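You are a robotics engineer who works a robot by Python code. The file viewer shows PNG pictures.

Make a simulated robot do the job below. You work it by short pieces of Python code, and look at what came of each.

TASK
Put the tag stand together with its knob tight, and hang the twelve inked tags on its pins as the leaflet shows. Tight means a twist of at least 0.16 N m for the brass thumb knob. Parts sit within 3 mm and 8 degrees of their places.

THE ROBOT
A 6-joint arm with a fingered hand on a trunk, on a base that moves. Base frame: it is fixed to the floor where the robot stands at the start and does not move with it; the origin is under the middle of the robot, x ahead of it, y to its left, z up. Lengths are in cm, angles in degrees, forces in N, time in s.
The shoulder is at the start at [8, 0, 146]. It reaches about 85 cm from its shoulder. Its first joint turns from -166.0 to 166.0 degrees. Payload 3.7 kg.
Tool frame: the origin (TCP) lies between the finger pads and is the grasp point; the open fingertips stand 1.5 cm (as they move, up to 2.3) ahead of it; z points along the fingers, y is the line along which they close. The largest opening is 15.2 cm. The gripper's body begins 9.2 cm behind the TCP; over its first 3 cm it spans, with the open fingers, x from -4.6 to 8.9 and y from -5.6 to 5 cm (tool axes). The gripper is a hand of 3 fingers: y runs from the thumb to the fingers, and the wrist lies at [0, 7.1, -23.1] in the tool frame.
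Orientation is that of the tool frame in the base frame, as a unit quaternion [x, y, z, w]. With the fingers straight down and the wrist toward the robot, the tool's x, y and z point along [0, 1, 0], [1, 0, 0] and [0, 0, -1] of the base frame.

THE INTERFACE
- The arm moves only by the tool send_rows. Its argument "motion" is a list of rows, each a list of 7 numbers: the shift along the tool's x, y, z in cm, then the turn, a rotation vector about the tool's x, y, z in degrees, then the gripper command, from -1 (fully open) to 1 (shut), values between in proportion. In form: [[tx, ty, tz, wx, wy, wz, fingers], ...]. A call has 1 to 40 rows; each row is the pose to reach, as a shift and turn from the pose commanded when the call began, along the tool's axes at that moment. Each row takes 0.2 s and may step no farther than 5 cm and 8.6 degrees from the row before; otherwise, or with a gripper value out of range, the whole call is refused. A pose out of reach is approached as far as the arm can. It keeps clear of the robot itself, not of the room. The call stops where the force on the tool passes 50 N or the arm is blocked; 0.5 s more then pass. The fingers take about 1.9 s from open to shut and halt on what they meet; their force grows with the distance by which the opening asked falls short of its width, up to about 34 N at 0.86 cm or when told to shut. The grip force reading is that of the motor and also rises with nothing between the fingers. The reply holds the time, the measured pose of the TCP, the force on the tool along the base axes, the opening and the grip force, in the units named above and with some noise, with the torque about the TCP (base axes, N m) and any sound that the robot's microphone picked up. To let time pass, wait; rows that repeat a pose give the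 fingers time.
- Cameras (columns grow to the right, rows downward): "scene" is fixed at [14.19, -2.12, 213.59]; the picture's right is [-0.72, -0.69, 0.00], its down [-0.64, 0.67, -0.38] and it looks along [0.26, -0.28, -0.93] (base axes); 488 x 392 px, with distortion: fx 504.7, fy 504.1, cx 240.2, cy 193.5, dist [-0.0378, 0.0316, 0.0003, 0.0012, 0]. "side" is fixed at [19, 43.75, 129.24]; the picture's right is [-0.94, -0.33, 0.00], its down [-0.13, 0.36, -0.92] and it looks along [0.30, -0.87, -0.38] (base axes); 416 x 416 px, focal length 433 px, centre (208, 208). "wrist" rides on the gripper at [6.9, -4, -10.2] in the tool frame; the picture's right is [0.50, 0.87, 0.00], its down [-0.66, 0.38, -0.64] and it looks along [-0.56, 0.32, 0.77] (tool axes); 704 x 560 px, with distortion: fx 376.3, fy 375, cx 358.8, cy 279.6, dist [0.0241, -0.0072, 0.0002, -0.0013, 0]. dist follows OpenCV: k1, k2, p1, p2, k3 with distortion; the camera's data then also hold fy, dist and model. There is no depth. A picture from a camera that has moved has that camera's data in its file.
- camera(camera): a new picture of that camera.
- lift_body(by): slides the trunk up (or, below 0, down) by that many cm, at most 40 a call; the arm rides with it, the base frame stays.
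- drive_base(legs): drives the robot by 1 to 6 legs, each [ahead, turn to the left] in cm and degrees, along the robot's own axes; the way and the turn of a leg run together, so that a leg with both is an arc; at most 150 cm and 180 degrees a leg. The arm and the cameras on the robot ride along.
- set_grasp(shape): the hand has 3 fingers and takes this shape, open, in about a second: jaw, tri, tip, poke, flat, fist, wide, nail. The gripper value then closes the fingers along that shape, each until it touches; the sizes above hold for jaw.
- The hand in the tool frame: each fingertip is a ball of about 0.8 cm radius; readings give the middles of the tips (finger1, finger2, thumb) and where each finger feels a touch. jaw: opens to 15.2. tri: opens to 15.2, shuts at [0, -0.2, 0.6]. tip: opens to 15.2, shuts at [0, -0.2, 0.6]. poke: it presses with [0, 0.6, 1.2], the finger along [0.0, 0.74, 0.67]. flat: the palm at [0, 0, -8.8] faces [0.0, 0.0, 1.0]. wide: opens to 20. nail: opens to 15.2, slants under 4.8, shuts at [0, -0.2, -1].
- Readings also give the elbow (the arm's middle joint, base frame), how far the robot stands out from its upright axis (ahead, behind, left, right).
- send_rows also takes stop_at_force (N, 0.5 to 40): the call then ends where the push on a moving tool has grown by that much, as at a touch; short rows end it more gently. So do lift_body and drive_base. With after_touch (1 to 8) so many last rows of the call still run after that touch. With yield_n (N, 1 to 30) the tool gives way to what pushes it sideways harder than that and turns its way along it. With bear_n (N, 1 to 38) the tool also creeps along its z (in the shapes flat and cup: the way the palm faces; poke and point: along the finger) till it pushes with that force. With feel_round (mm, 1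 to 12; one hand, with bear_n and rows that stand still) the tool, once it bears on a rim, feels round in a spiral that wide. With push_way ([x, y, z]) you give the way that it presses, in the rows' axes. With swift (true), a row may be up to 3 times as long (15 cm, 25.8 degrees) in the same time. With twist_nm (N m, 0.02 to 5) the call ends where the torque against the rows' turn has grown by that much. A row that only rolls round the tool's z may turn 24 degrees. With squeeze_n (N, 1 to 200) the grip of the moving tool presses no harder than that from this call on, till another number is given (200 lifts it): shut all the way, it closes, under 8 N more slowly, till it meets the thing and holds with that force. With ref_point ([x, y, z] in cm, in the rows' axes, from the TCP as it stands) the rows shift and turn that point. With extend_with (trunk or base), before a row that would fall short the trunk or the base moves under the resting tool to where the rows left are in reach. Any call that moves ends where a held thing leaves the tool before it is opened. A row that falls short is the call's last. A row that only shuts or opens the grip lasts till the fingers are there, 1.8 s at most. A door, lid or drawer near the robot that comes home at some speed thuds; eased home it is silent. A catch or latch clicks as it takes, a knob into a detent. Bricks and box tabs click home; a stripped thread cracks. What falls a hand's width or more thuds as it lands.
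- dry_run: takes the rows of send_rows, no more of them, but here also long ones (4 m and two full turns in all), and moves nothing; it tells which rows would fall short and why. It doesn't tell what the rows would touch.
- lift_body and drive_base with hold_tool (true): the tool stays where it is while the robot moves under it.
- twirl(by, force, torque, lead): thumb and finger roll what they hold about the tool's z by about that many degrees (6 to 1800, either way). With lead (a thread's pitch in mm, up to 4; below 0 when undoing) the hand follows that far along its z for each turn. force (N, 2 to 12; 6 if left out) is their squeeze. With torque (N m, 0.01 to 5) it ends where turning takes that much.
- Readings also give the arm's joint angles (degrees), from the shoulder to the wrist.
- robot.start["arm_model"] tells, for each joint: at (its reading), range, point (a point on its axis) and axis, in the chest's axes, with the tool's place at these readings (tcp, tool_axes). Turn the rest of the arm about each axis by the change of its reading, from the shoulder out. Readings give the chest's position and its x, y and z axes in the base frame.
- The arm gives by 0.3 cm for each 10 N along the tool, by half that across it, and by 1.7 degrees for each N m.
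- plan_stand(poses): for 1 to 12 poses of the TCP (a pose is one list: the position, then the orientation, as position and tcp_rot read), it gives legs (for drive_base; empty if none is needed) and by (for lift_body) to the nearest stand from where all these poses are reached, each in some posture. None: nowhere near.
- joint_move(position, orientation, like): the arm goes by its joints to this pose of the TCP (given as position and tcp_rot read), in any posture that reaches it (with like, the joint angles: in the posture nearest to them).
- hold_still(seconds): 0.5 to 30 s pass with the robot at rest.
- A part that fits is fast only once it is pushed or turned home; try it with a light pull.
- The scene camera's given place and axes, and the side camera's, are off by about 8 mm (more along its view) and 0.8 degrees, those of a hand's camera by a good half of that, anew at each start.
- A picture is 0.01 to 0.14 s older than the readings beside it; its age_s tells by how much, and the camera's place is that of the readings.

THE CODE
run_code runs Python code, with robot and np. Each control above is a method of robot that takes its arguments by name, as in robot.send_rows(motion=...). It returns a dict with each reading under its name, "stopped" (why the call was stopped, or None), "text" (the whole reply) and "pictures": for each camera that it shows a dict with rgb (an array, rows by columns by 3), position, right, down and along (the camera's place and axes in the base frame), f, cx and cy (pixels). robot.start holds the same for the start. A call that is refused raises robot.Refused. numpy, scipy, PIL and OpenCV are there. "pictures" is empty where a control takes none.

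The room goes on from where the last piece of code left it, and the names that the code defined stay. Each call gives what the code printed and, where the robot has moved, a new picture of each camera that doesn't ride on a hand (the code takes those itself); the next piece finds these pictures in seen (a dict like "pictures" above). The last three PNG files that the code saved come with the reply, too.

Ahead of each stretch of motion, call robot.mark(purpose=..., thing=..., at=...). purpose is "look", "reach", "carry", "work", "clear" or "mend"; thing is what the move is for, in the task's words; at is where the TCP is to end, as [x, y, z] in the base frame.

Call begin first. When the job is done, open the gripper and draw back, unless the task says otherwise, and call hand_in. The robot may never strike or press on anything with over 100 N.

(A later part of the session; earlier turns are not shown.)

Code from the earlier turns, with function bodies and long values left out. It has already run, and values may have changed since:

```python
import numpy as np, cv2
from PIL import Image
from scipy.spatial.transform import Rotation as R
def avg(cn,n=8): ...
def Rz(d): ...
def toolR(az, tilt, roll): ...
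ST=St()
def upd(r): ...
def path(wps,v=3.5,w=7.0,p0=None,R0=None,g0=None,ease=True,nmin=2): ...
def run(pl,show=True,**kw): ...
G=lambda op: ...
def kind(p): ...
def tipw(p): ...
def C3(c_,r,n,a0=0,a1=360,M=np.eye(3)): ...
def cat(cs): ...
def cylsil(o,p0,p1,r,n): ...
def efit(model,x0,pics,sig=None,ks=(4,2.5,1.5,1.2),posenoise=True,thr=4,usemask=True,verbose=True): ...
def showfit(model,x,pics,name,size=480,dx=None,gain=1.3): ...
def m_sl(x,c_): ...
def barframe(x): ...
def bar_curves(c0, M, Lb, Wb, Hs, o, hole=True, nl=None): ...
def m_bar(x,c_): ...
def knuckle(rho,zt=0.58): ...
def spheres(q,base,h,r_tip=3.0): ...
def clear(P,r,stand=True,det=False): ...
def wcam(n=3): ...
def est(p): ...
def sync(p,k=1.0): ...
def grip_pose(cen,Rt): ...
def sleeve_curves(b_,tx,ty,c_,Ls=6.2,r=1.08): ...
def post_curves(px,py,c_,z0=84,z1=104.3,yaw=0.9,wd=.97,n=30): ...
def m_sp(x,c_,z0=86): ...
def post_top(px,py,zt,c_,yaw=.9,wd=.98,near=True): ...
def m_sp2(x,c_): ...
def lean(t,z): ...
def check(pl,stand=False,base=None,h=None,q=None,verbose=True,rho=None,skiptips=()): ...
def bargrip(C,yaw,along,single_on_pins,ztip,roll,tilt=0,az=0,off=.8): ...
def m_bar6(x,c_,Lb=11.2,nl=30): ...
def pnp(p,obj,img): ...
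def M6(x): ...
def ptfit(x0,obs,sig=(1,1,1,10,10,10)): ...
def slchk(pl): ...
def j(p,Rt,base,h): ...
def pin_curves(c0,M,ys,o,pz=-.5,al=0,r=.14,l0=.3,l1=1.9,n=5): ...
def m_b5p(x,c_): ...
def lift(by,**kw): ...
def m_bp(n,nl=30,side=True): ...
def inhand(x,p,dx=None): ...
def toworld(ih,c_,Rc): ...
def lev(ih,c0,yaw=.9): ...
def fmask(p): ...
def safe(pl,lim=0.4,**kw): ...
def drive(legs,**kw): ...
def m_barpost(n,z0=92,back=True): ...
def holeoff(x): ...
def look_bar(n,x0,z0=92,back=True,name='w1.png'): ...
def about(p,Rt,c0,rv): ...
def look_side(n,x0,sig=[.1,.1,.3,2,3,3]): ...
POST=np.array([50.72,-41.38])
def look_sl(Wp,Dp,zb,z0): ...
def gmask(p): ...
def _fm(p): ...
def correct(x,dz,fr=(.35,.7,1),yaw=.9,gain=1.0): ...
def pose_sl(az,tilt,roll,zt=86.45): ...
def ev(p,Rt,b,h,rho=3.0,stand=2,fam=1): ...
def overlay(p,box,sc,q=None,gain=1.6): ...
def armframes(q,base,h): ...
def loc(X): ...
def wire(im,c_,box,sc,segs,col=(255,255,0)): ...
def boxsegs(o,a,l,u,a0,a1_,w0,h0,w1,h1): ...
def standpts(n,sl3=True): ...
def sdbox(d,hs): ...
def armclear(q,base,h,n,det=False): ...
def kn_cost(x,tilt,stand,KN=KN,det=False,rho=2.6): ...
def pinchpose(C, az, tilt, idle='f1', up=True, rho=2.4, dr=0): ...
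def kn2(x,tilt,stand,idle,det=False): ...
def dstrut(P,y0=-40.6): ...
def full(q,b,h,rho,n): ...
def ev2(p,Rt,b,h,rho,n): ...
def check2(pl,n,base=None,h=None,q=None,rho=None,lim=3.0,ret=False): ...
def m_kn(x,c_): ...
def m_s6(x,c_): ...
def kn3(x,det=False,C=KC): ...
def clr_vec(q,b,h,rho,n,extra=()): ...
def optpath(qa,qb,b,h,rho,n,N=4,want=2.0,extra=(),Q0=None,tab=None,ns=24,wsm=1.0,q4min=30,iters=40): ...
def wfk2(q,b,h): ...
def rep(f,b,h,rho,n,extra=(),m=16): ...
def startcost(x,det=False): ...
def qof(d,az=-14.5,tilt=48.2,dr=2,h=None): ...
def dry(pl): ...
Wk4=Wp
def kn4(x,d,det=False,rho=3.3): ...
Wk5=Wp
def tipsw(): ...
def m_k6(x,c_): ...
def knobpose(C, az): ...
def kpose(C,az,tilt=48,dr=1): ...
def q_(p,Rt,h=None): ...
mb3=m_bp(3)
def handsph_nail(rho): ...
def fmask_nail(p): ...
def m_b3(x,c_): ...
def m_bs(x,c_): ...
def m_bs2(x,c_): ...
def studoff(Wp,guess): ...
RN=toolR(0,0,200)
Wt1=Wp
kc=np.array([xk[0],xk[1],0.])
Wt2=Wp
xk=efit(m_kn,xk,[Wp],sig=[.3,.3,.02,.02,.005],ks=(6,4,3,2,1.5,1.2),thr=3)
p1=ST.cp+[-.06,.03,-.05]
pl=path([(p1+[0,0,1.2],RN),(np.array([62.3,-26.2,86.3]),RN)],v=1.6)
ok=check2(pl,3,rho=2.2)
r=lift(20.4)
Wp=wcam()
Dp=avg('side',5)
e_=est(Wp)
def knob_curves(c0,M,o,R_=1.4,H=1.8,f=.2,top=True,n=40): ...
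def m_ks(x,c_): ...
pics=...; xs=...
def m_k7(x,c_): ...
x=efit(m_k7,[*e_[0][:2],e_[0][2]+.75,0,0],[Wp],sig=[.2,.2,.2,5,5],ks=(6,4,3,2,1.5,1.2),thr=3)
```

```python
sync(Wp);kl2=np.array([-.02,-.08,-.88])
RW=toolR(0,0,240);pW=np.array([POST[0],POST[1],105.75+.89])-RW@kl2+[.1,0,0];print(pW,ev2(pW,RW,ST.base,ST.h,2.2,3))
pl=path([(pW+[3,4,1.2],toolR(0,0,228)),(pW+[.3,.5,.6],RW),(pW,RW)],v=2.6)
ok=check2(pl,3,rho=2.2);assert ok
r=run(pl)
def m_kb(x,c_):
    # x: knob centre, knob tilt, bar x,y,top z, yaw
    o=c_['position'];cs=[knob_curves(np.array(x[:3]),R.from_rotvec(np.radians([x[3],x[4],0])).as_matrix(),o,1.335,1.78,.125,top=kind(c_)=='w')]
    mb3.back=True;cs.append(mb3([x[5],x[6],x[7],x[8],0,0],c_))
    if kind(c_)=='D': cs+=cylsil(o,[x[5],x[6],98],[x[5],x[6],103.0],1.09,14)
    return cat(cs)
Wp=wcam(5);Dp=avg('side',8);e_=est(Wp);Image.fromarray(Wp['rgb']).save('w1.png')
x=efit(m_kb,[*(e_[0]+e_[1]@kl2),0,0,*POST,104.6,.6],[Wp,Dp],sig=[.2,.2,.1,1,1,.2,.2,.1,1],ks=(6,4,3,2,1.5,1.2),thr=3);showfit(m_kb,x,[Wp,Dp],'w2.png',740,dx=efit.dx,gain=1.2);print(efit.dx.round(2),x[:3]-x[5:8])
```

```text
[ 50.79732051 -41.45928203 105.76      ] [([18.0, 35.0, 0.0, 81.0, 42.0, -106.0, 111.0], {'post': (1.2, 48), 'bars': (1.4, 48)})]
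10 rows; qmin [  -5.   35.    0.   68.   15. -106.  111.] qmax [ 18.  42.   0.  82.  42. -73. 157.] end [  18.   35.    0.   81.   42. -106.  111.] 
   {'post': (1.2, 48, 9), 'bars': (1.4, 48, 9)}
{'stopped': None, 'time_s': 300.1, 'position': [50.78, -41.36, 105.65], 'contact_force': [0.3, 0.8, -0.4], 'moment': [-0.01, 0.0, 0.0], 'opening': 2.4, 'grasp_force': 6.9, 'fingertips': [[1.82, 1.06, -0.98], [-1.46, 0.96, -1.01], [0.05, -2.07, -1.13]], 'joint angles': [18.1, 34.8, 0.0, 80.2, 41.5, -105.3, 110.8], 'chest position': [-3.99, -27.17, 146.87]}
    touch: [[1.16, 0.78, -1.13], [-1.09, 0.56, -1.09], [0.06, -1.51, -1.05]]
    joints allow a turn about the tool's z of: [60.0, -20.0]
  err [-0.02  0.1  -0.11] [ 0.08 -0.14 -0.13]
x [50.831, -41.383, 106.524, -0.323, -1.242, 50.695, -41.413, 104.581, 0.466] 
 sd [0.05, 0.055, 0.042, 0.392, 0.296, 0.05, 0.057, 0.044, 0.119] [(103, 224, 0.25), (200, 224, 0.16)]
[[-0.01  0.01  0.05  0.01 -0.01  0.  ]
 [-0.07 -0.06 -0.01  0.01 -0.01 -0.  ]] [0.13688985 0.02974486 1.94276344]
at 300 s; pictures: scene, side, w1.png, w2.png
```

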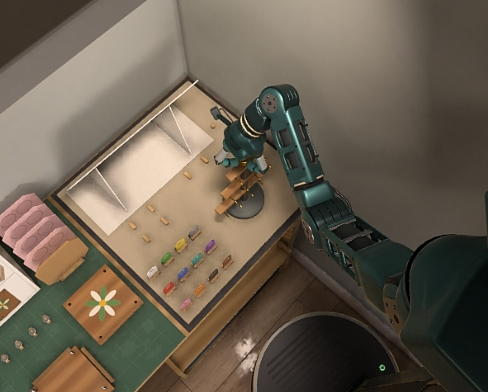

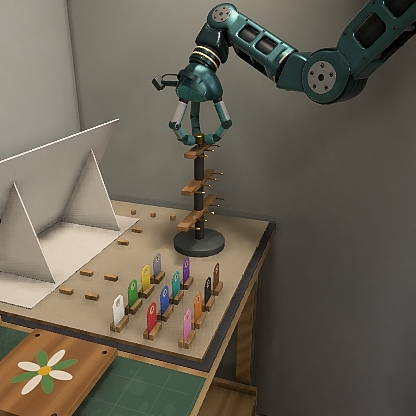

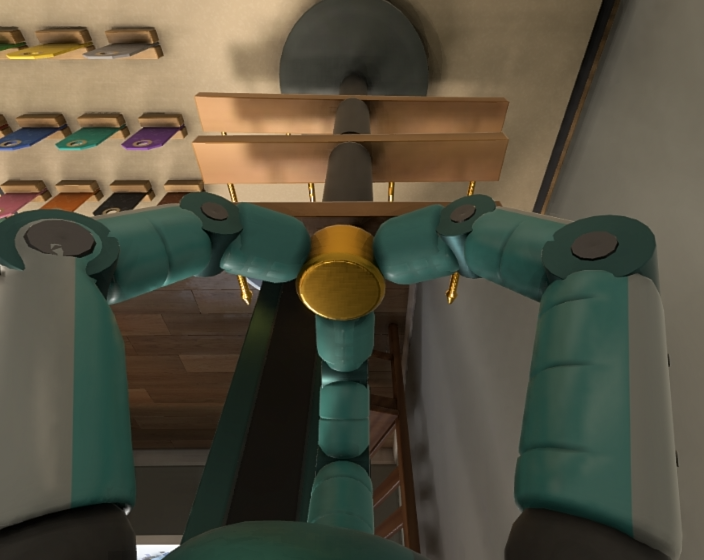

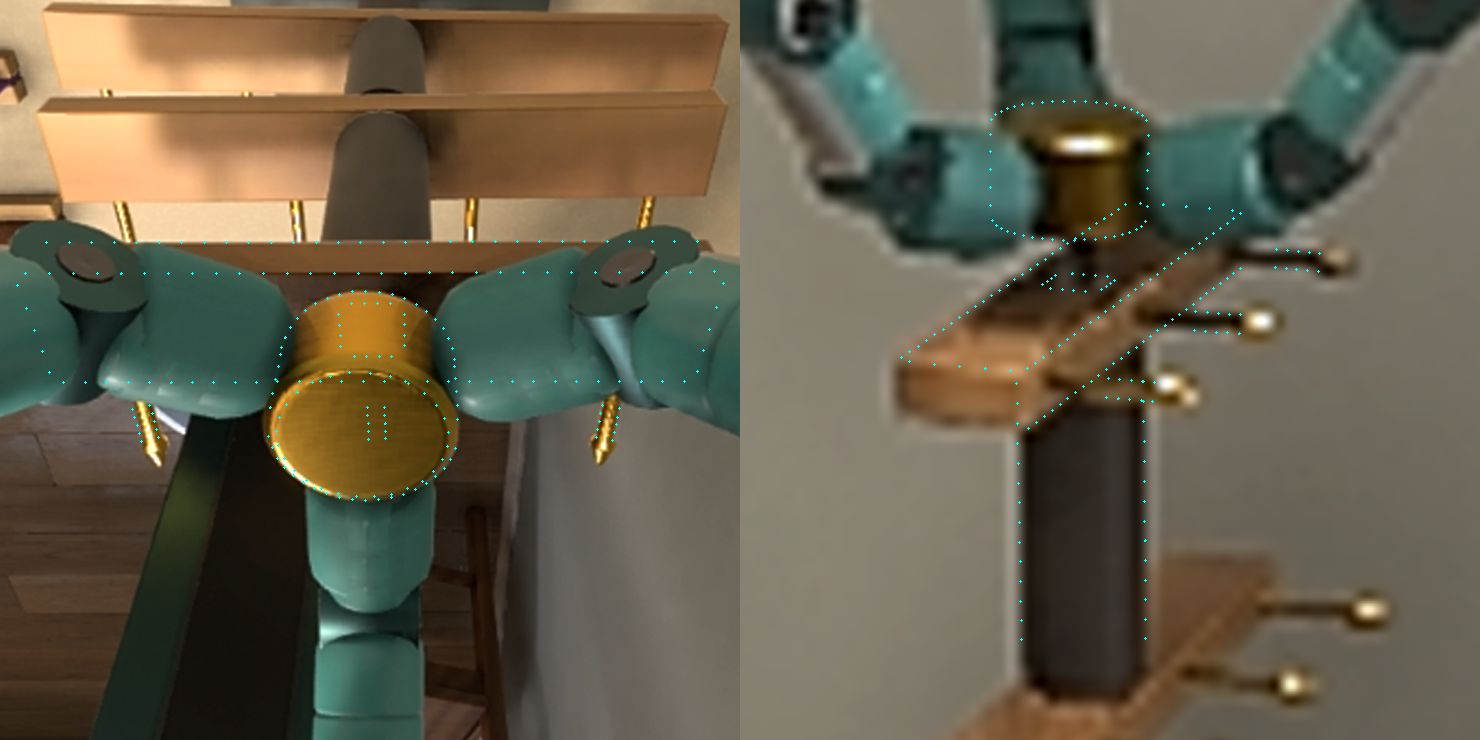

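```python
p0=ST.cp.copy();d=np.array([-.09,-.02,0])
r=run([(p0+d*f+[0,0,-dz],ST.cR,1) for f,dz in ((.7,.05),(1,.2),(1,.4),(1,.6),(1,.8),(1,1.0))],stop_at_force=2.5)
Wp=wcam(5);Dp=avg('side',8);e_=est(Wp)
x0=x.copy();x0[:3]=e_[0]+e_[1]@kl2
x=efit(m_kb,x0,[Wp,Dp],sig=[.2,.2,.1,1,1,.2,.2,.1,1],ks=(6,4,3,2,1.5,1.2),thr=3);showfit(m_kb,x,[Wp,Dp],'w2.png',740,dx=efit.dx,gain=1.2);print(efit.dx.round(2),x[:3]-x[5:8])
```

```text
{'stopped': "stopped in row 6: the force on the tool changed by as much as was asked; the commanded pose now lies on the row's line, as far along as the tool got", 'time_s': 301.8, 'position': [50.67, -41.51, 105.18], 'contact_force': [2.6, -0.7, -3.4], 'moment': [0.04, 0.05, 0.01], 'opening': 2.38, 'grasp_force': 6.2, 'fingertips': [[1.82, 1.06, -0.98], [-1.46, 0.96, -1.01], [0.05, -2.1, -0.93]], 'joint angles': [18.2, 34.3, 0.0, 80.0, 41.4, -104.8, 110.3], 'chest position': [-4.04, -27.2, 146.84]}
    touch: [[1.28, 0.66, -1.13], [-1.08, 0.48, -1.13], [0.02, -1.49, -1.07]]
    joints allow a turn about the tool's z of: [60.0, -20.0]
    stopped in row 6: the force on the tool changed by as much as was asked; the commanded pose now lies on the row's line, as far along as the tool got
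  err [-0.04 -0.03  0.42] [ 0.11 -0.03 -0.13]
x [50.68, -41.39, 105.919, 0.84, -1.697, 50.612, -41.441, 104.591, 0.782] 
 sd [0.05, 0.055, 0.043, 0.415, 0.335, 0.049, 0.056, 0.043, 0.134] [(98, 224, 0.25), (192, 224, 0.2)]
[[-0.01 -0.01  0.02  0.01  0.01  0.02]
 [-0.   -0.07 -0.01  0.01 -0.    0.  ]] [0.06723993 0.05073492 1.32811951]
at 302 s; pictures: scene, side, w2.png
```

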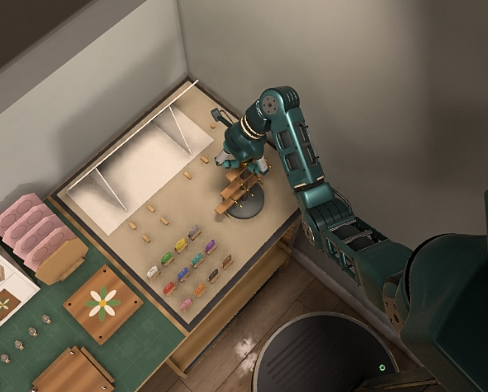

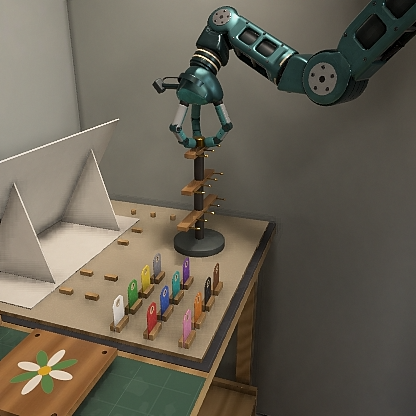

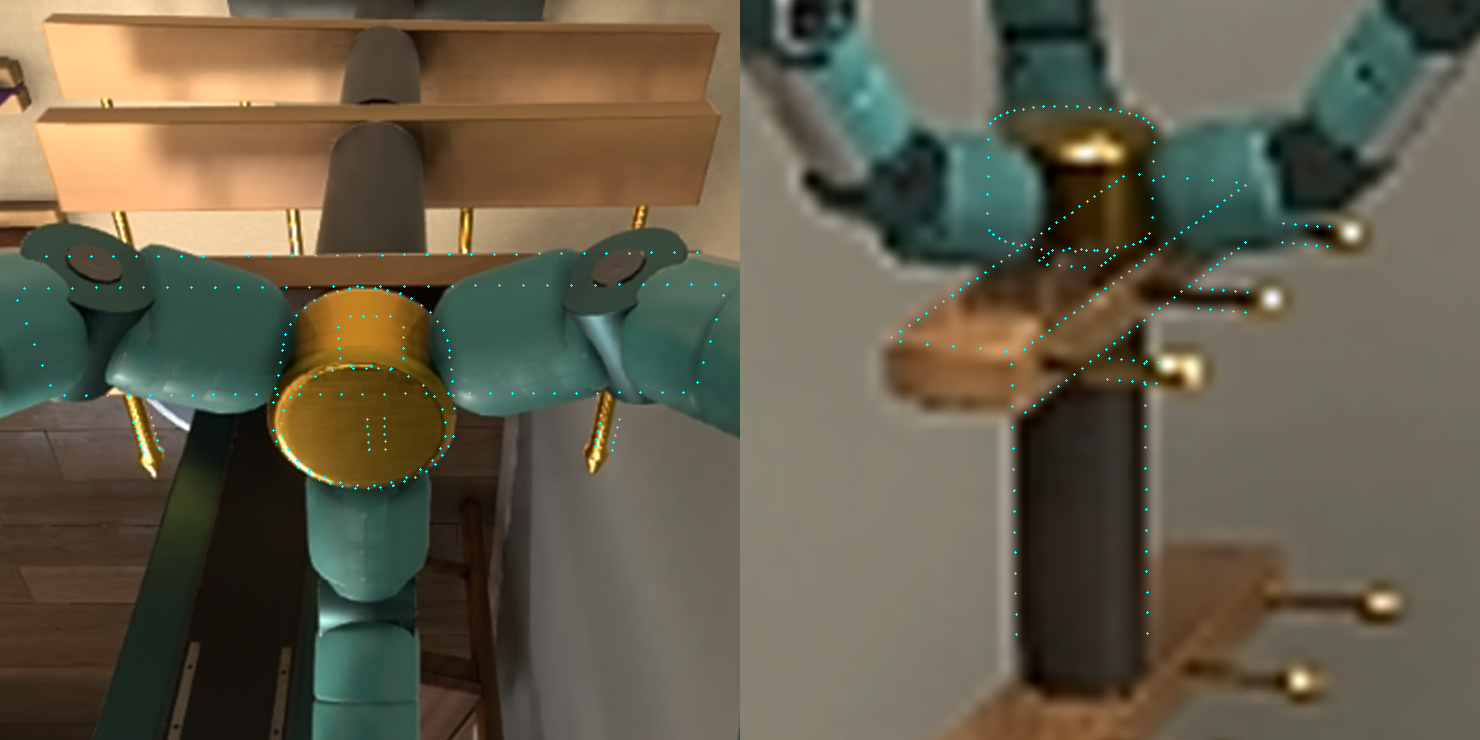

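```python
robot.mark(purpose='work',thing='brass thumb knob',at=[50.7,-41.4,104.7])
r=upd(robot.twirl(by=360,force=6,torque=0.22,lead=1.0));print(r['text'])
ST.cp=ST.p.copy();ST.cR=ST.R.copy()
Wp=wcam(5);Dp=avg('side',8);e_=est(Wp)
x=efit(m_kb,x,[Wp,Dp],sig=[.2,.2,.1,1,1,.2,.2,.1,1],ks=(6,4,3,2,1.5,1.2),thr=3);showfit(m_kb,x,[Wp,Dp],'w2.png',740,dx=efit.dx,gain=1.2);print(efit.dx.round(2),x[:3]-x[5:8])
```

```text
time_s: 366.2
position: [50.82, -41.35, 105.15]
tcp_rot: [0.816, -0.578, -0.003, -0.012]
contact_force: [0.1, -0.2, 0.0]
mean force: [-0.12, -0.07, 0.19]
moment: [0.01, 0.02, -0.02]
opening: 3.25
grasp_force: 0.1
shape: nail
fingertips: [[2.11, 1.19, -1.03], [-2.15, 1.2, -0.95], [-0.01, -2.54, -1.01]]
joint angles: [15.9, 27.6, 0.0, 92.2, 26.4, -87.6, 145.5]
elbow: [21.14, -35.42, 118.29]
trunk travel left (down, up): [-82.9, 1.1]
robot x, y, heading: [-4.14, -27.55, -6.1]
stands out: [65.5, 26.8, 30.4, 30.4]
chest position: [-4.11, -27.12, 146.94]
chest axes: [[0.9942, -0.1071, 0.0], [0.1071, 0.9942, 0.0], [0.0, 0.0, 1.0]]
fingers rolled: 320.0
strokes: 10
x [50.791, -41.352, 105.854, 0.495, -1.299, 50.717, -41.296, 104.557, 0.926] 
 sd [0.049, 0.056, 0.043, 0.321, 0.281, 0.049, 0.055, 0.042, 0.096] [(163, 224, 0.25), (203, 224, 0.23)]
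[[ 0.09  0.04  0.03 -0.01  0.   -0.01]
 [-0.14 -0.06 -0.02  0.01 -0.01 -0.  ]] [ 0.07335031 -0.05590959  1.29677616]
at 366 s; pictures: scene, side, w2.png
```

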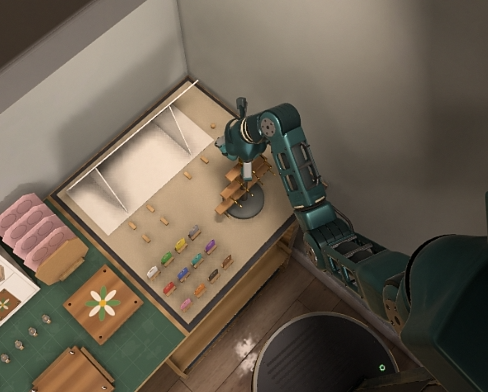

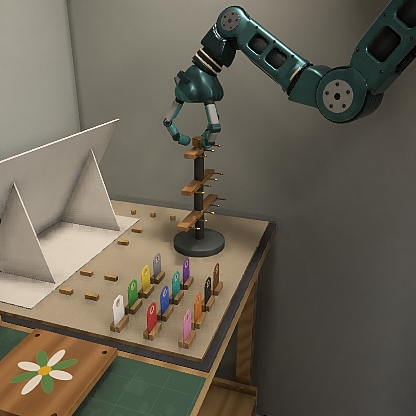

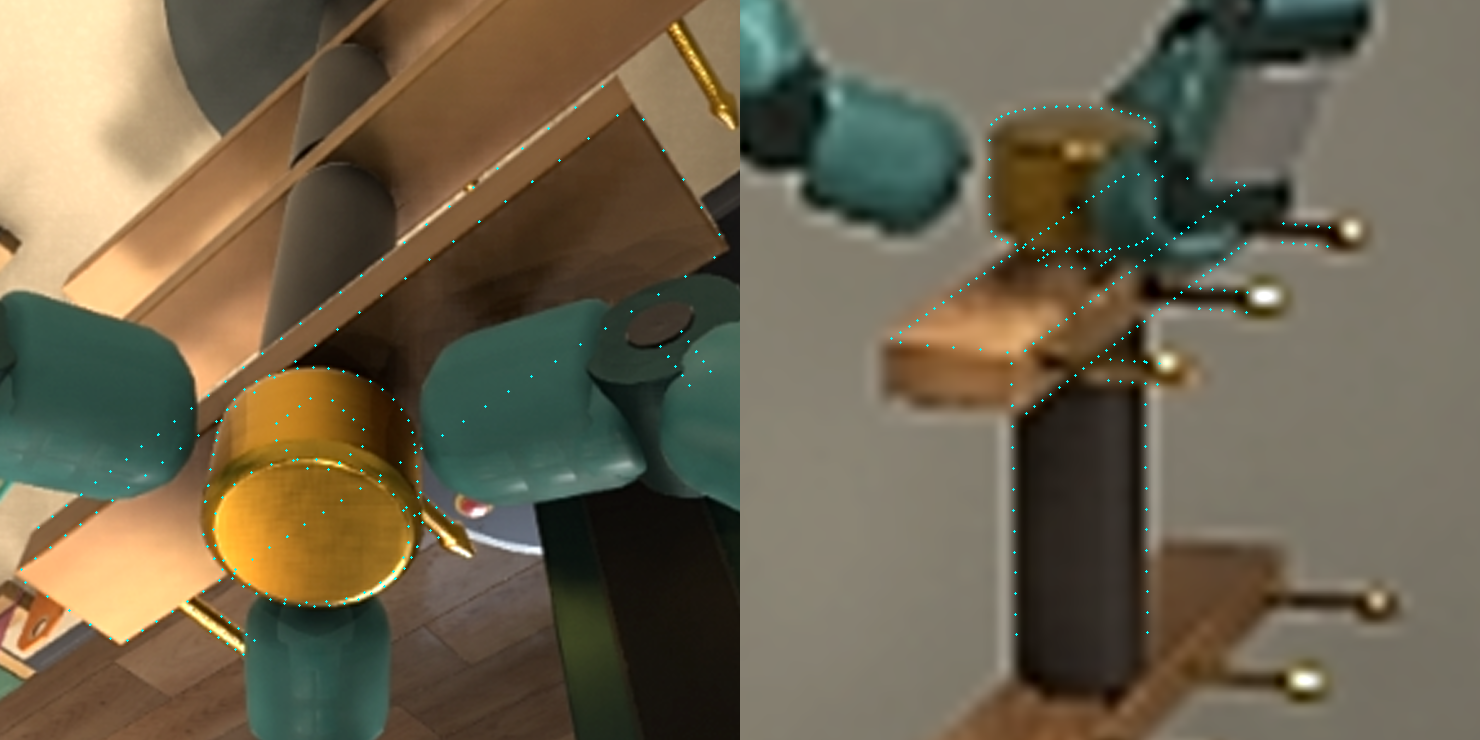

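```python
def rollof(Rt): return np.degrees(np.arctan2(Rt[1,1],Rt[0,1]))%360
print(rollof(ST.R),np.degrees(np.arccos(-ST.R[2,2])))
for ro in (174,176,178,250,255,258,260): print(ro,ev2(np.array([50.8,-41.4,105.0]),toolR(0,0,ro),ST.base,ST.h,2.6,3))
def knob_in_hand(Wp,zc_):
    e_=est(Wp);f=lambda x,c_:knob_curves(np.array([x[0],x[1],x[2]]),np.eye(3),c_['position'],1.335,1.78,.125,top=True)
    x=efit(f,[*e_[0][:2],zc_],[Wp],sig=[.3,.3,.05],ks=(6,4,3,2,1.5,1.2),thr=3,posenoise=False,verbose=False)
    return x-e_[0]
print(knob_in_hand(Wp,105.85).round(2), (ST.R@np.array(ST.r['fingertips']).mean(0)).round(2))
```

```text
199.36890729485955 1.4173895412454605
174 [([11.0, 25.0, 0.0, 96.0, 8.0, -82.0, 170.0], {'post': (1.1, 30), 'bars': (0.7, 39)})]
176 [([12.0, 25.0, 0.0, 96.0, 9.0, -82.0, 168.0], {'post': (1.1, 30), 'bars': (0.7, 39)})]
178 [([12.0, 25.0, 0.0, 96.0, 10.0, -82.0, 166.0], {'post': (1.1, 30), 'bars': (0.7, 39)})]
250 [([18.0, 37.0, 0.0, 75.0, 43.0, -109.0, 101.0], {'post': (1.2, 30), 'bars': (0.7, 48)})]
255 [([18.0, 38.0, 0.0, 73.0, 43.0, -111.0, 97.0], {'post': (1.2, 39), 'bars': (0.7, 48)})]
258 [([18.0, 39.0, 0.0, 71.0, 43.0, -113.0, 94.0], {'post': (1.1, 39), 'bars': (0.7, 48)})]
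260 [([18.0, 39.0, 0.0, 70.0, 43.0, -114.0, 92.0], {'post': (1.1, 39), 'bars': (0.7, 48)})]
[-0.01  0.06  0.67] [0.03 0.01 1.  ]
at 366 s; pictures: none, as the robot has not moved
```

```python
e_=est(Wp);ST.cp=e_[0].copy();ST.cR=e_[1].copy()
pc=e_[0]+[-.02,.04,-.03]
r0=rollof(ST.cR)
pl=[(pc,toolR(0,0,r0+7),G(3.4))]+[(pc,toolR(0,0,ro),G(3.4)) for ro in np.linspace(r0+7,256,4)[1:]]
r=run(pl)
Wp=wcam(3);print(knob_in_hand(Wp,105.85).round(2),rollof(ST.R))
pl=[(pc,toolR(0,0,256),1)]+[(pc,toolR(0,0,ro),1) for ro in (246,230,212,194,180,176)]
r=run(pl,squeeze_n=5,twist_nm=.12);print(rollof(ST.R))
Wp=wcam(3);print(knob_in_hand(Wp,105.83).round(2))
```

```text
{'stopped': None, 'time_s': 367.5, 'position': [50.79, -41.3, 105.16], 'contact_force': [0.5, 0.1, -0.5], 'moment': [-0.02, 0.01, 0.01], 'opening': 3.26, 'grasp_force': 0.0, 'fingertips': [[2.11, 1.19, -1.03], [-2.15, 1.2, -0.95], [-0.01, -2.54, -1.01]], 'joint angles': [17.9, 38.5, 0.0, 72.2, 43.3, -112.4, 96.3], 'chest position': [-4.06, -27.12, 146.94]}
    joints allow a turn about the tool's z of: [80.0, 0.0]
  err [-0.08  0.04  0.  ] [0.26 0.2  0.33]
[ 0.04 -0.05  0.78] 256.3322100197055
{'stopped': None, 'time_s': 369.9, 'position': [50.96, -41.32, 105.31], 'contact_force': [-0.9, -2.2, -0.8], 'moment': [0.0, 0.01, -0.01], 'opening': 2.47, 'grasp_force': 2.7, 'fingertips': [[1.8, 0.9, -1.03], [-1.69, 1.04, -1.06], [0.01, -2.0, -1.03]], 'joint angles': [11.7, 25.7, 0.0, 95.9, 9.1, -82.7, 168.1], 'chest position': [-4.01, -27.17, 146.83]}
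    touch: [[1.22, 0.82, -0.96], [-1.11, 0.85, -0.92], [0.04, -1.28, -0.95]]
    joints allow a turn about the tool's z of: [0.0, -80.0]
  err [0.09 0.02 0.15] [0.17 0.16 0.11]
176.11176770950482
[-0.08  0.07  0.47]
at 370 s; pictures: scene, side
```

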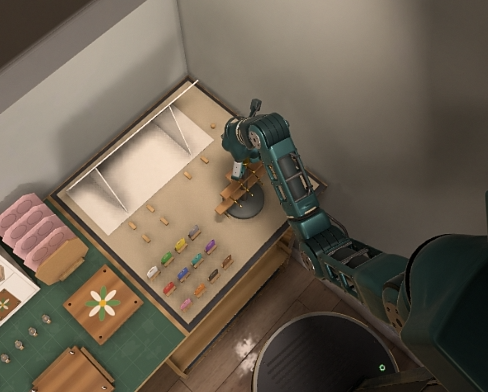

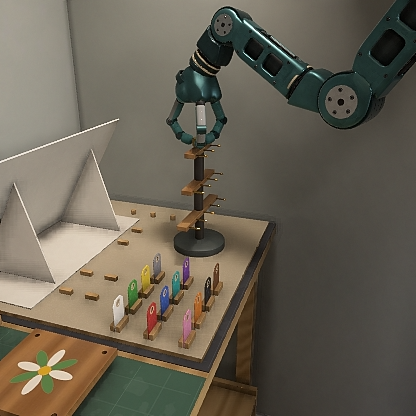

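```python
def stroke(dz=-.022,tw=.12,sq=6,verbose=True,turn=(246,230,212,194,180,176)):
    global pc
    r0=rollof(ST.cR);pl=[(pc,toolR(0,0,r0),G(3.4))]
    n=int(np.ceil((256-r0)/22))
    pl+=[(pc,toolR(0,0,ro),G(3.4)) for ro in np.linspace(r0,256,n+1)[1:]]
    pc=pc+[0,0,dz]
    pl+=[(pc,toolR(0,0,256),G(3.4))]
    r=run(pl,show=False);assert not r['stopped']
    pl=[(pc,toolR(0,0,256),1)]+[(pc,toolR(0,0,ro),1) for ro in turn]
    r=run(pl,show=False,squeeze_n=sq,twist_nm=tw)
    print(r['time_s'],r['stopped'],ST.p,round(rollof(ST.R),1),r['contact_force'],r['moment'],r['grasp_force'],[l for l in r['text'].split('\n') if 'sound' in l or 'heard' in l])
    return r
def knobgap():
    global xg
    Wp=wcam(5);Dp=avg('side',10)
    xg=efit(m_kb,xg,[Wp,Dp],sig=[.2,.2,.1,.3,.3,.2,.2,.1,1],ks=(5,3,2,1.5,1.2),thr=3,verbose=False);showfit(m_kb,xg,[Wp,Dp],'w2.png',740,dx=efit.dx,gain=1.2);print('gap',(xg[2]-.89-xg[7]).round(3),xg.round(2));xg[3:5]=0
    return Wp,Dp
xg=x.copy();xg[3:5]=0
Wg0,Dg0=knobgap()
for i in range(5):
    r=stroke()
    if r['stopped']: break
Wg1,Dg1=knobgap()
```

```text
gap 0.342 [ 50.83 -41.42 105.85  -0.25  -0.15  50.72 -41.33 104.61   0.84]
374.9 None [ 50.88 -41.32 105.26] 175.9 [0.4, -0.6, -2.1] [0.02, -0.03, 0.02] 4.1 []
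380.1 None [ 50.93 -41.36 105.18] 175.9 [0.6, -2.1, 0.8] [0.0, 0.03, 0.04] 4.6 []
385.0 None [ 50.74 -41.28 105.01] 176.2 [-0.2, 1.2, -0.5] [0.03, -0.04, 0.03] 5.9 []
390.8 None [ 50.83 -41.38 105.07] 176.1 [-0.2, -1.3, 0.6] [-0.02, -0.02, -0.01] 4.6 []
395.3 None [ 50.83 -41.44 105.2 ] 176.2 [-1.3, -0.7, 0.6] [0.02, -0.05, 0.06] 4.6 []
gap 0.248 [ 5.0710e+01 -4.1350e+01  1.0580e+02  4.0000e-02 -1.5000e-01  5.0710e+01
 -4.1270e+01  1.0467e+02  8.8000e-01]
at 395 s; pictures: scene, side, w2.png
```

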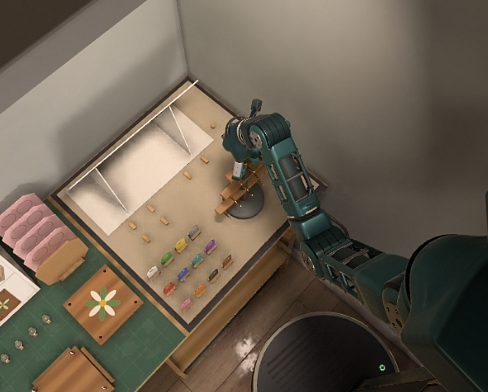

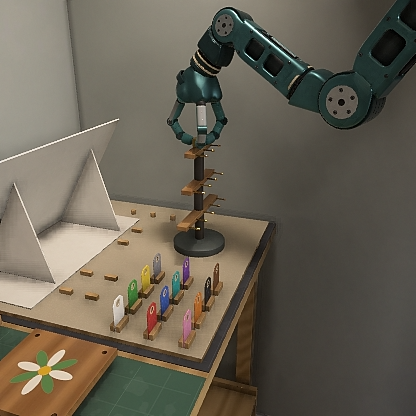

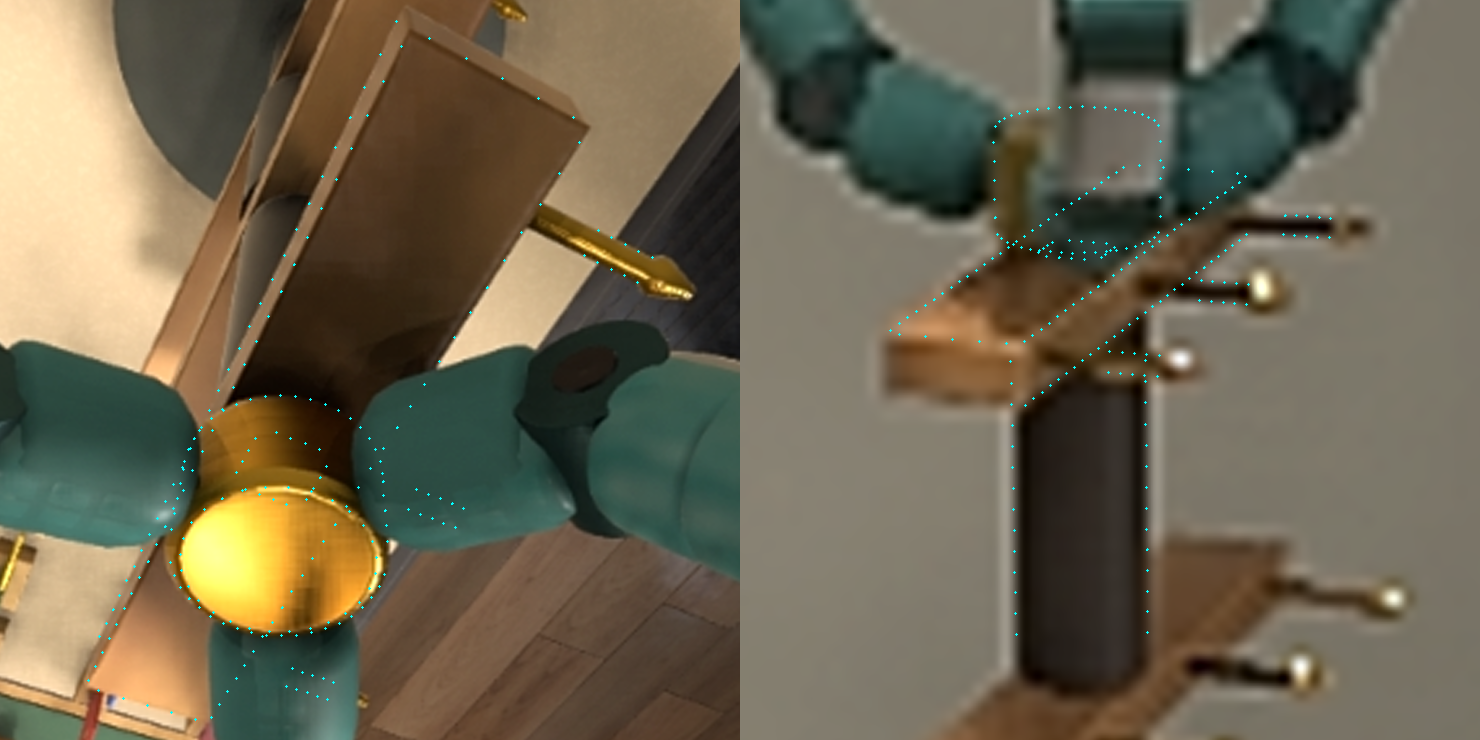

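```python
for i in range(8):
    r=stroke(dz=-.028)
    if r['stopped'] or abs(r['moment'][2])>.11: break
Wg2,Dg2=knobgap();print(pc)
```

```text
399.6 None [ 50.86 -41.45 105.21] 176.2 [-3.0, -1.2, 0.0] [0.02, -0.07, 0.0] 5.7 []
404.6 None [ 50.97 -41.45 105.11] 176.2 [-3.0, -1.0, -0.2] [0.0, -0.04, 0.03] 6.0 []
409.4 None [ 50.9  -41.45 105.04] 176.0 [1.4, 1.5, -0.7] [-0.03, 0.03, 0.05] 5.5 []
414.5 None [ 50.8  -41.37 105.11] 175.8 [-1.4, -0.2, 0.5] [0.0, -0.02, 0.01] 4.1 []
419.0 None [ 50.79 -41.45 105.11] 176.2 [-1.2, 1.0, 0.1] [-0.02, 0.01, 0.02] 4.6 []
423.8 None [ 50.8  -41.42 105.08] 175.9 [-1.3, 0.1, 0.5] [-0.04, -0.03, 0.02] 6.1 []
428.8 None [ 50.83 -41.44 104.9 ] 175.9 [0.1, -1.5, -0.9] [-0.01, 0.01, 0.02] 4.2 []
433.8 None [ 50.83 -41.46 104.88] 176.1 [0.4, -1.8, 0.1] [0.02, -0.01, 0.07] 4.3 []
gap 0.102 [ 50.76 -41.36 105.62  -0.21  -0.11  50.63 -41.23 104.63   0.71]
[ 50.87260874 -41.33839483 104.82253643]
at 434 s; pictures: scene, side, w2.png
```

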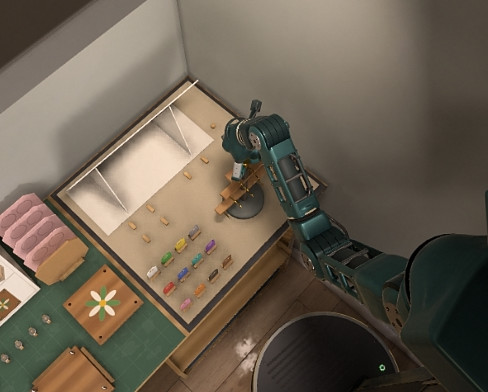

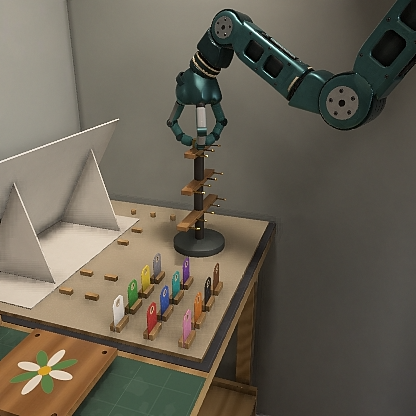

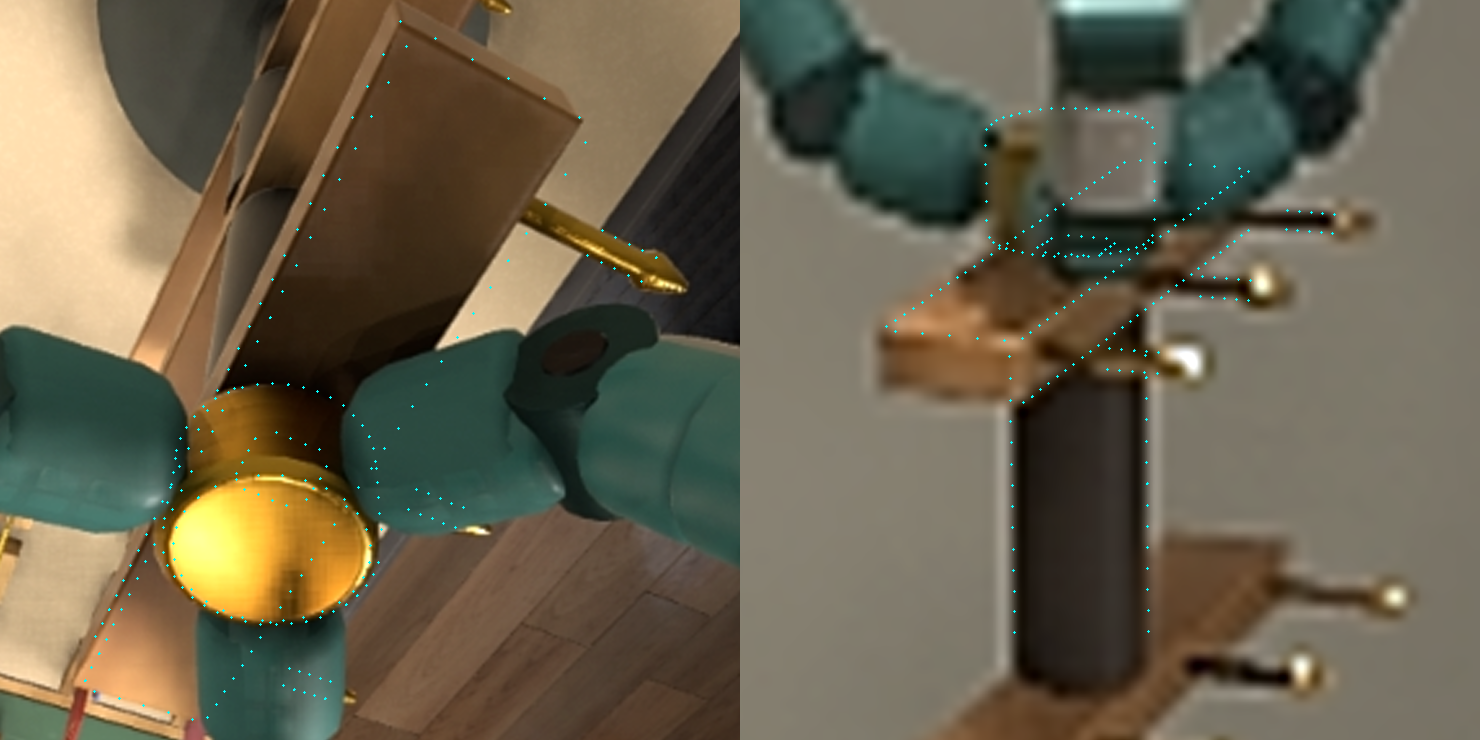

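```python
for i in range(7):
    r=stroke(dz=-.012,tw=.1,turn=(246,232,218,204,190,180,176))
    if r['stopped'] or abs(r['moment'][2])>.09: break
print(r['text'])
Wg3,Dg3=knobgap();print(pc)
```

```text
438.9 None [ 50.84 -41.26 104.88] 175.9 [-1.6, -0.6, 0.1] [-0.01, -0.02, 0.01] 4.2 []
445.0 None [ 50.68 -41.43 105.  ] 176.0 [2.7, 0.2, 0.3] [-0.01, 0.0, 0.06] 4.7 []
451.1 None [ 50.79 -41.47 104.85] 176.2 [-3.9, -1.6, -0.8] [0.02, -0.01, 0.06] 5.9 []
456.3 None [ 50.87 -41.28 104.91] 176.0 [-1.0, 0.1, 0.6] [0.02, 0.03, 0.02] 5.3 []
460.7 stopped in row 4: the torque grew by the amount asked; the commanded pose is now the measured one [ 50.9  -41.43 104.75] 230.8 [-0.9, -0.6, -0.8] [0.01, -0.01, 0.08] 6.2 []
time_s: 460.7
position: [50.9, -41.43, 104.75]
tcp_rot: [0.942, -0.335, -0.001, -0.003]
contact_force: [-0.9, -0.6, -0.8]
moment: [0.01, -0.01, 0.08]
opening: 2.42
grasp_force: 6.2
shape: nail
fingertips: [[1.71, 1.05, -1.0], [-1.69, 1.02, -0.95], [0.04, -1.98, -0.99]]
touch: [[1.1, 0.79, -0.96], [-1.21, 0.73, -1.02], [0.07, -1.37, -1.0]]
joint angles: [17.9, 32.8, 0.0, 82.1, 39.3, -99.8, 117.4]
elbow: [23.3, -36.78, 120.25]
joints allow a turn about the tool's z of: [50.0, -30.0]
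trunk travel left (down, up): [-82.9, 1.1]
robot x, y, heading: [-4.14, -27.55, -6.2]
stands out: [67.3, 26.8, 30.4, 30.4]
chest position: [-4.08, -27.12, 146.89]
chest axes: [[0.9942, -0.1072, -0.0002], [0.1072, 0.9942, 0.0001], [0.0002, -0.0001, 1.0]]
stopped in row 4: the torque grew by the amount asked; the commanded pose is now the measured one
gap -0.032 [ 5.0830e+01 -4.1270e+01  1.0556e+02  1.6000e-01  1.0000e-02  5.0670e+01
 -4.1290e+01  1.0470e+02  1.9000e-01]
[ 50.87260874 -41.33839483 104.76253643]
at 461 s; pictures: scene, side, w2.png
```

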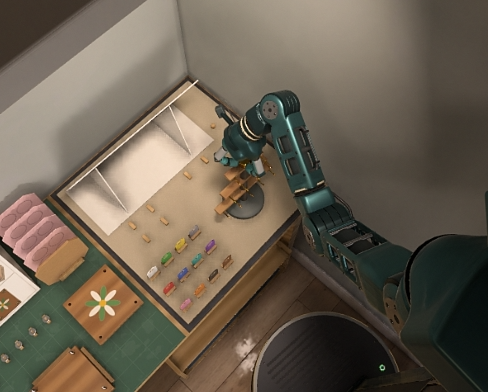

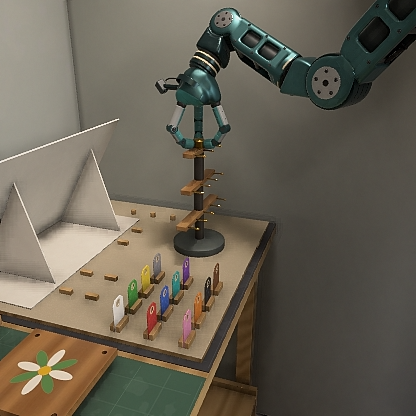

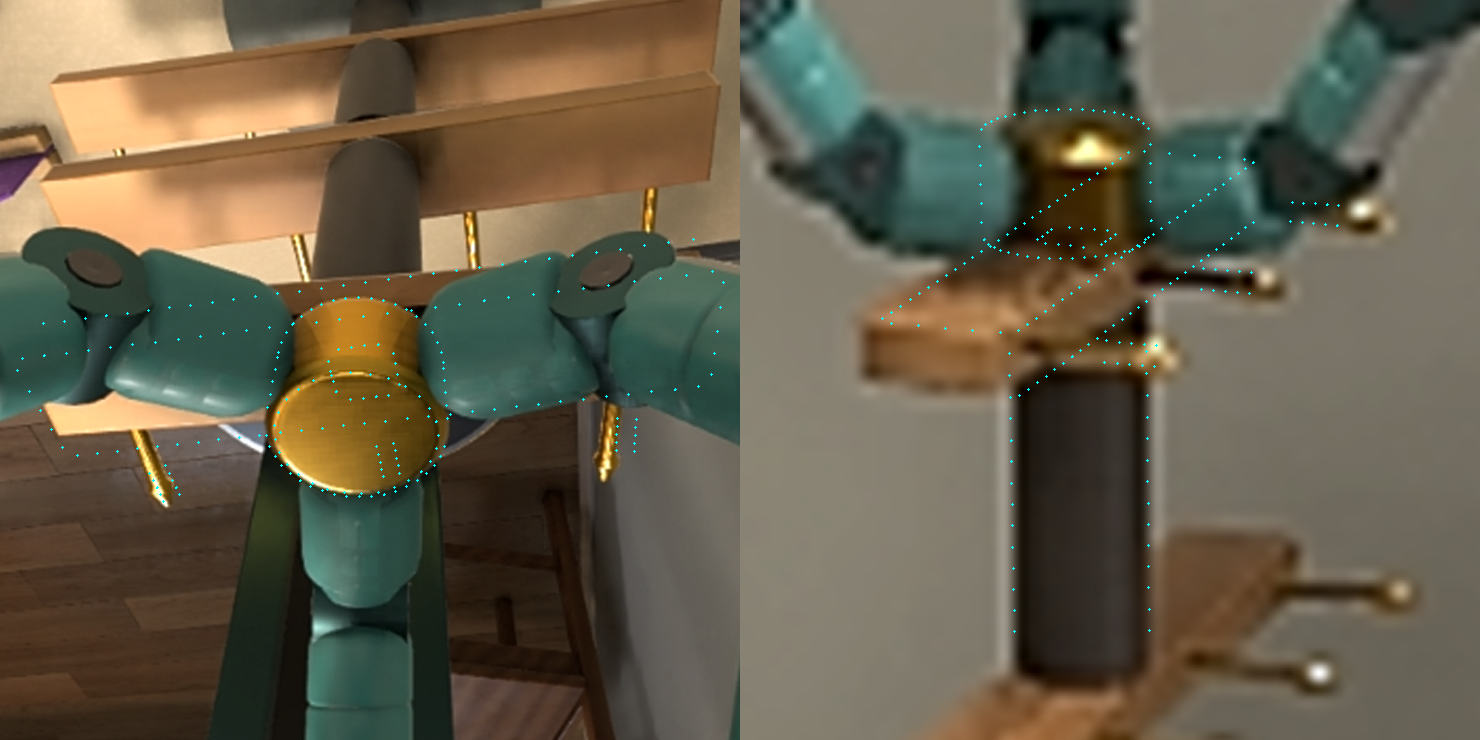

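```python
t=robot.camera(camera='side');print([k for k in t.keys()])
def tight(deg,sq,n=3,tw=None):
    r0=rollof(ST.cR);p=ST.cp.copy();R0_=ST.cR.copy()
    pl=[(p,Rz(-deg*(i+1)/n)@R0_,1) for i in range(n)]
    kw=dict(squeeze_n=sq);
    if tw: kw['twist_nm']=tw
    r=run(pl,show=False,**kw);print(r['time_s'],r['stopped'],round(rollof(ST.R),1),r['contact_force'],r['moment'],r['grasp_force'],r['fingertips'],[l for l in r['text'].split('\n') if 'sound' in l or 'heard' in l]);return r
r=run([(ST.cp,ST.cR,1)]*2,squeeze_n=14)
r=tight(8,14,4,tw=.16)
```

```text
['stopped', 'text', 'taken', 'pictures']
{'stopped': None, 'time_s': 461.5, 'position': [50.9, -41.43, 104.72], 'contact_force': [-0.6, -0.9, -0.5], 'moment': [0.03, 0.02, 0.1], 'opening': 2.31, 'grasp_force': 13.7, 'fingertips': [[1.71, 1.05, -1.0], [-1.69, 1.02, -0.95], [-0.04, -1.93, -1.11]], 'joint angles': [17.9, 32.8, 0.0, 81.9, 39.3, -99.8, 117.3], 'chest position': [-4.09, -27.13, 146.89]}
    mean force: [-0.28, -0.55, -0.08]
    touch: [[1.13, 0.83, -1.03], [-1.21, 0.74, -0.7], [0.13, -1.44, -0.98]]
    joints allow a turn about the tool's z of: [50.0, -30.0]
  err [ 0.    0.   -0.03] [0. 0. 0.]
463.2 None 223.2 [-1.1, -2.5, -0.7] [0.05, 0.01, 0.19] 14.1 [[1.71, 1.05, -1.0], [-1.69, 1.02, -0.95], [0.0, -1.98, -1.02]] []
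at 463 s; pictures: scene, side
```

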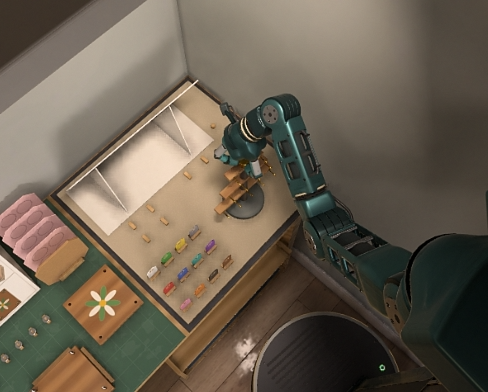

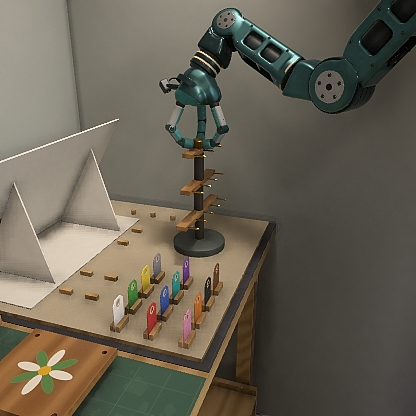

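```python
r=tight(5,16,3,tw=.09)
r=upd(robot.hold_still(seconds=0.5));print(r['text'])
```

```text
464.3 None 218.3 [-2.6, -1.5, 0.0] [0.08, 0.04, 0.2] 16.1 [[1.71, 1.05, -1.0], [-1.69, 1.02, -0.95], [0.0, -1.98, -1.02]] []
time_s: 464.8
position: [50.83, -41.32, 104.77]
tcp_rot: [0.9, -0.436, 0.0, -0.002]
contact_force: [-1.8, -0.9, -0.4]
mean force: [-2.22, -1.46, -0.04]
moment: [0.02, 0.01, 0.22]
opening: 2.27
grasp_force: 16.1
shape: nail
fingertips: [[1.71, 1.05, -1.0], [-1.69, 1.02, -0.95], [0.0, -1.98, -1.02]]
touch: [[1.21, 0.82, -0.94], [-1.26, 0.8, -0.64], [0.06, -1.41, -0.99]]
joint angles: [17.0, 30.3, 0.0, 86.5, 34.6, -94.0, 128.3]
elbow: [22.41, -36.01, 119.05]
trunk travel left (down, up): [-82.9, 1.1]
robot x, y, heading: [-4.14, -27.55, -6.2]
stands out: [66.9, 26.8, 30.4, 30.4]
chest position: [-4.14, -27.06, 146.9]
chest axes: [[0.9942, -0.1071, 0.0003], [0.1071, 0.9942, 0.0004], [-0.0004, -0.0004, 1.0]]
at 465 s; pictures: scene, side
```

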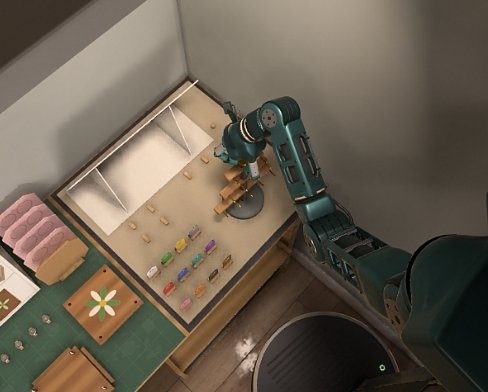

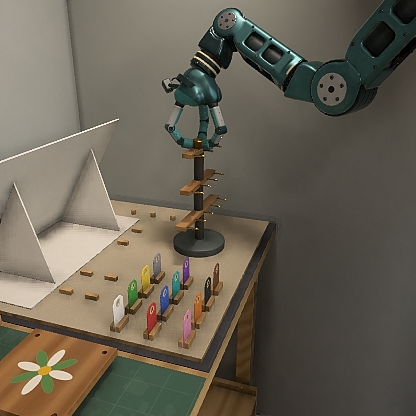

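```python
def barsfit():
    Dp=avg('side',8);Sp=avg('scene',6);out=[]
    for n,z in ((5,90.0),(4,97.33),(3,104.6)):
        m=m_bp(n);out.append(efit(m,[*POST,z,.3,0,0],[Dp,Sp],sig=[.1,.1,.3,3,3,3],ks=(2,2,2,1.5,1.2),thr=3))
    f=lambda x,c_:cat([m_bp(n)(xx,c_) for n,xx in zip((5,4,3),out)]);showfit(f,None,[Dp,Sp],'w2.png',740)
    return out
XBARS=barsfit()
```

```text
x [50.708, -41.403, 90.081, -2.313, -0.031, -2.263] 
 sd [0.061, 0.074, 0.098, 0.17, 0.15, 0.794] [(156, 166, 0.29), (154, 166, 0.31)]
x [50.747, -41.413, 97.292, -1.183, 0.05, 0.31] 
 sd [0.061, 0.074, 0.093, 0.218, 0.175, 0.666] [(139, 156, 0.21), (130, 156, 0.29)]
x [50.824, -41.377, 104.547, -3.26, -0.851, -2.798] 
 sd [0.062, 0.074, 0.09, 0.358, 0.312, 0.817] [(116, 146, 0.45), (109, 146, 0.39)]
at 465 s; pictures: w2.png
```

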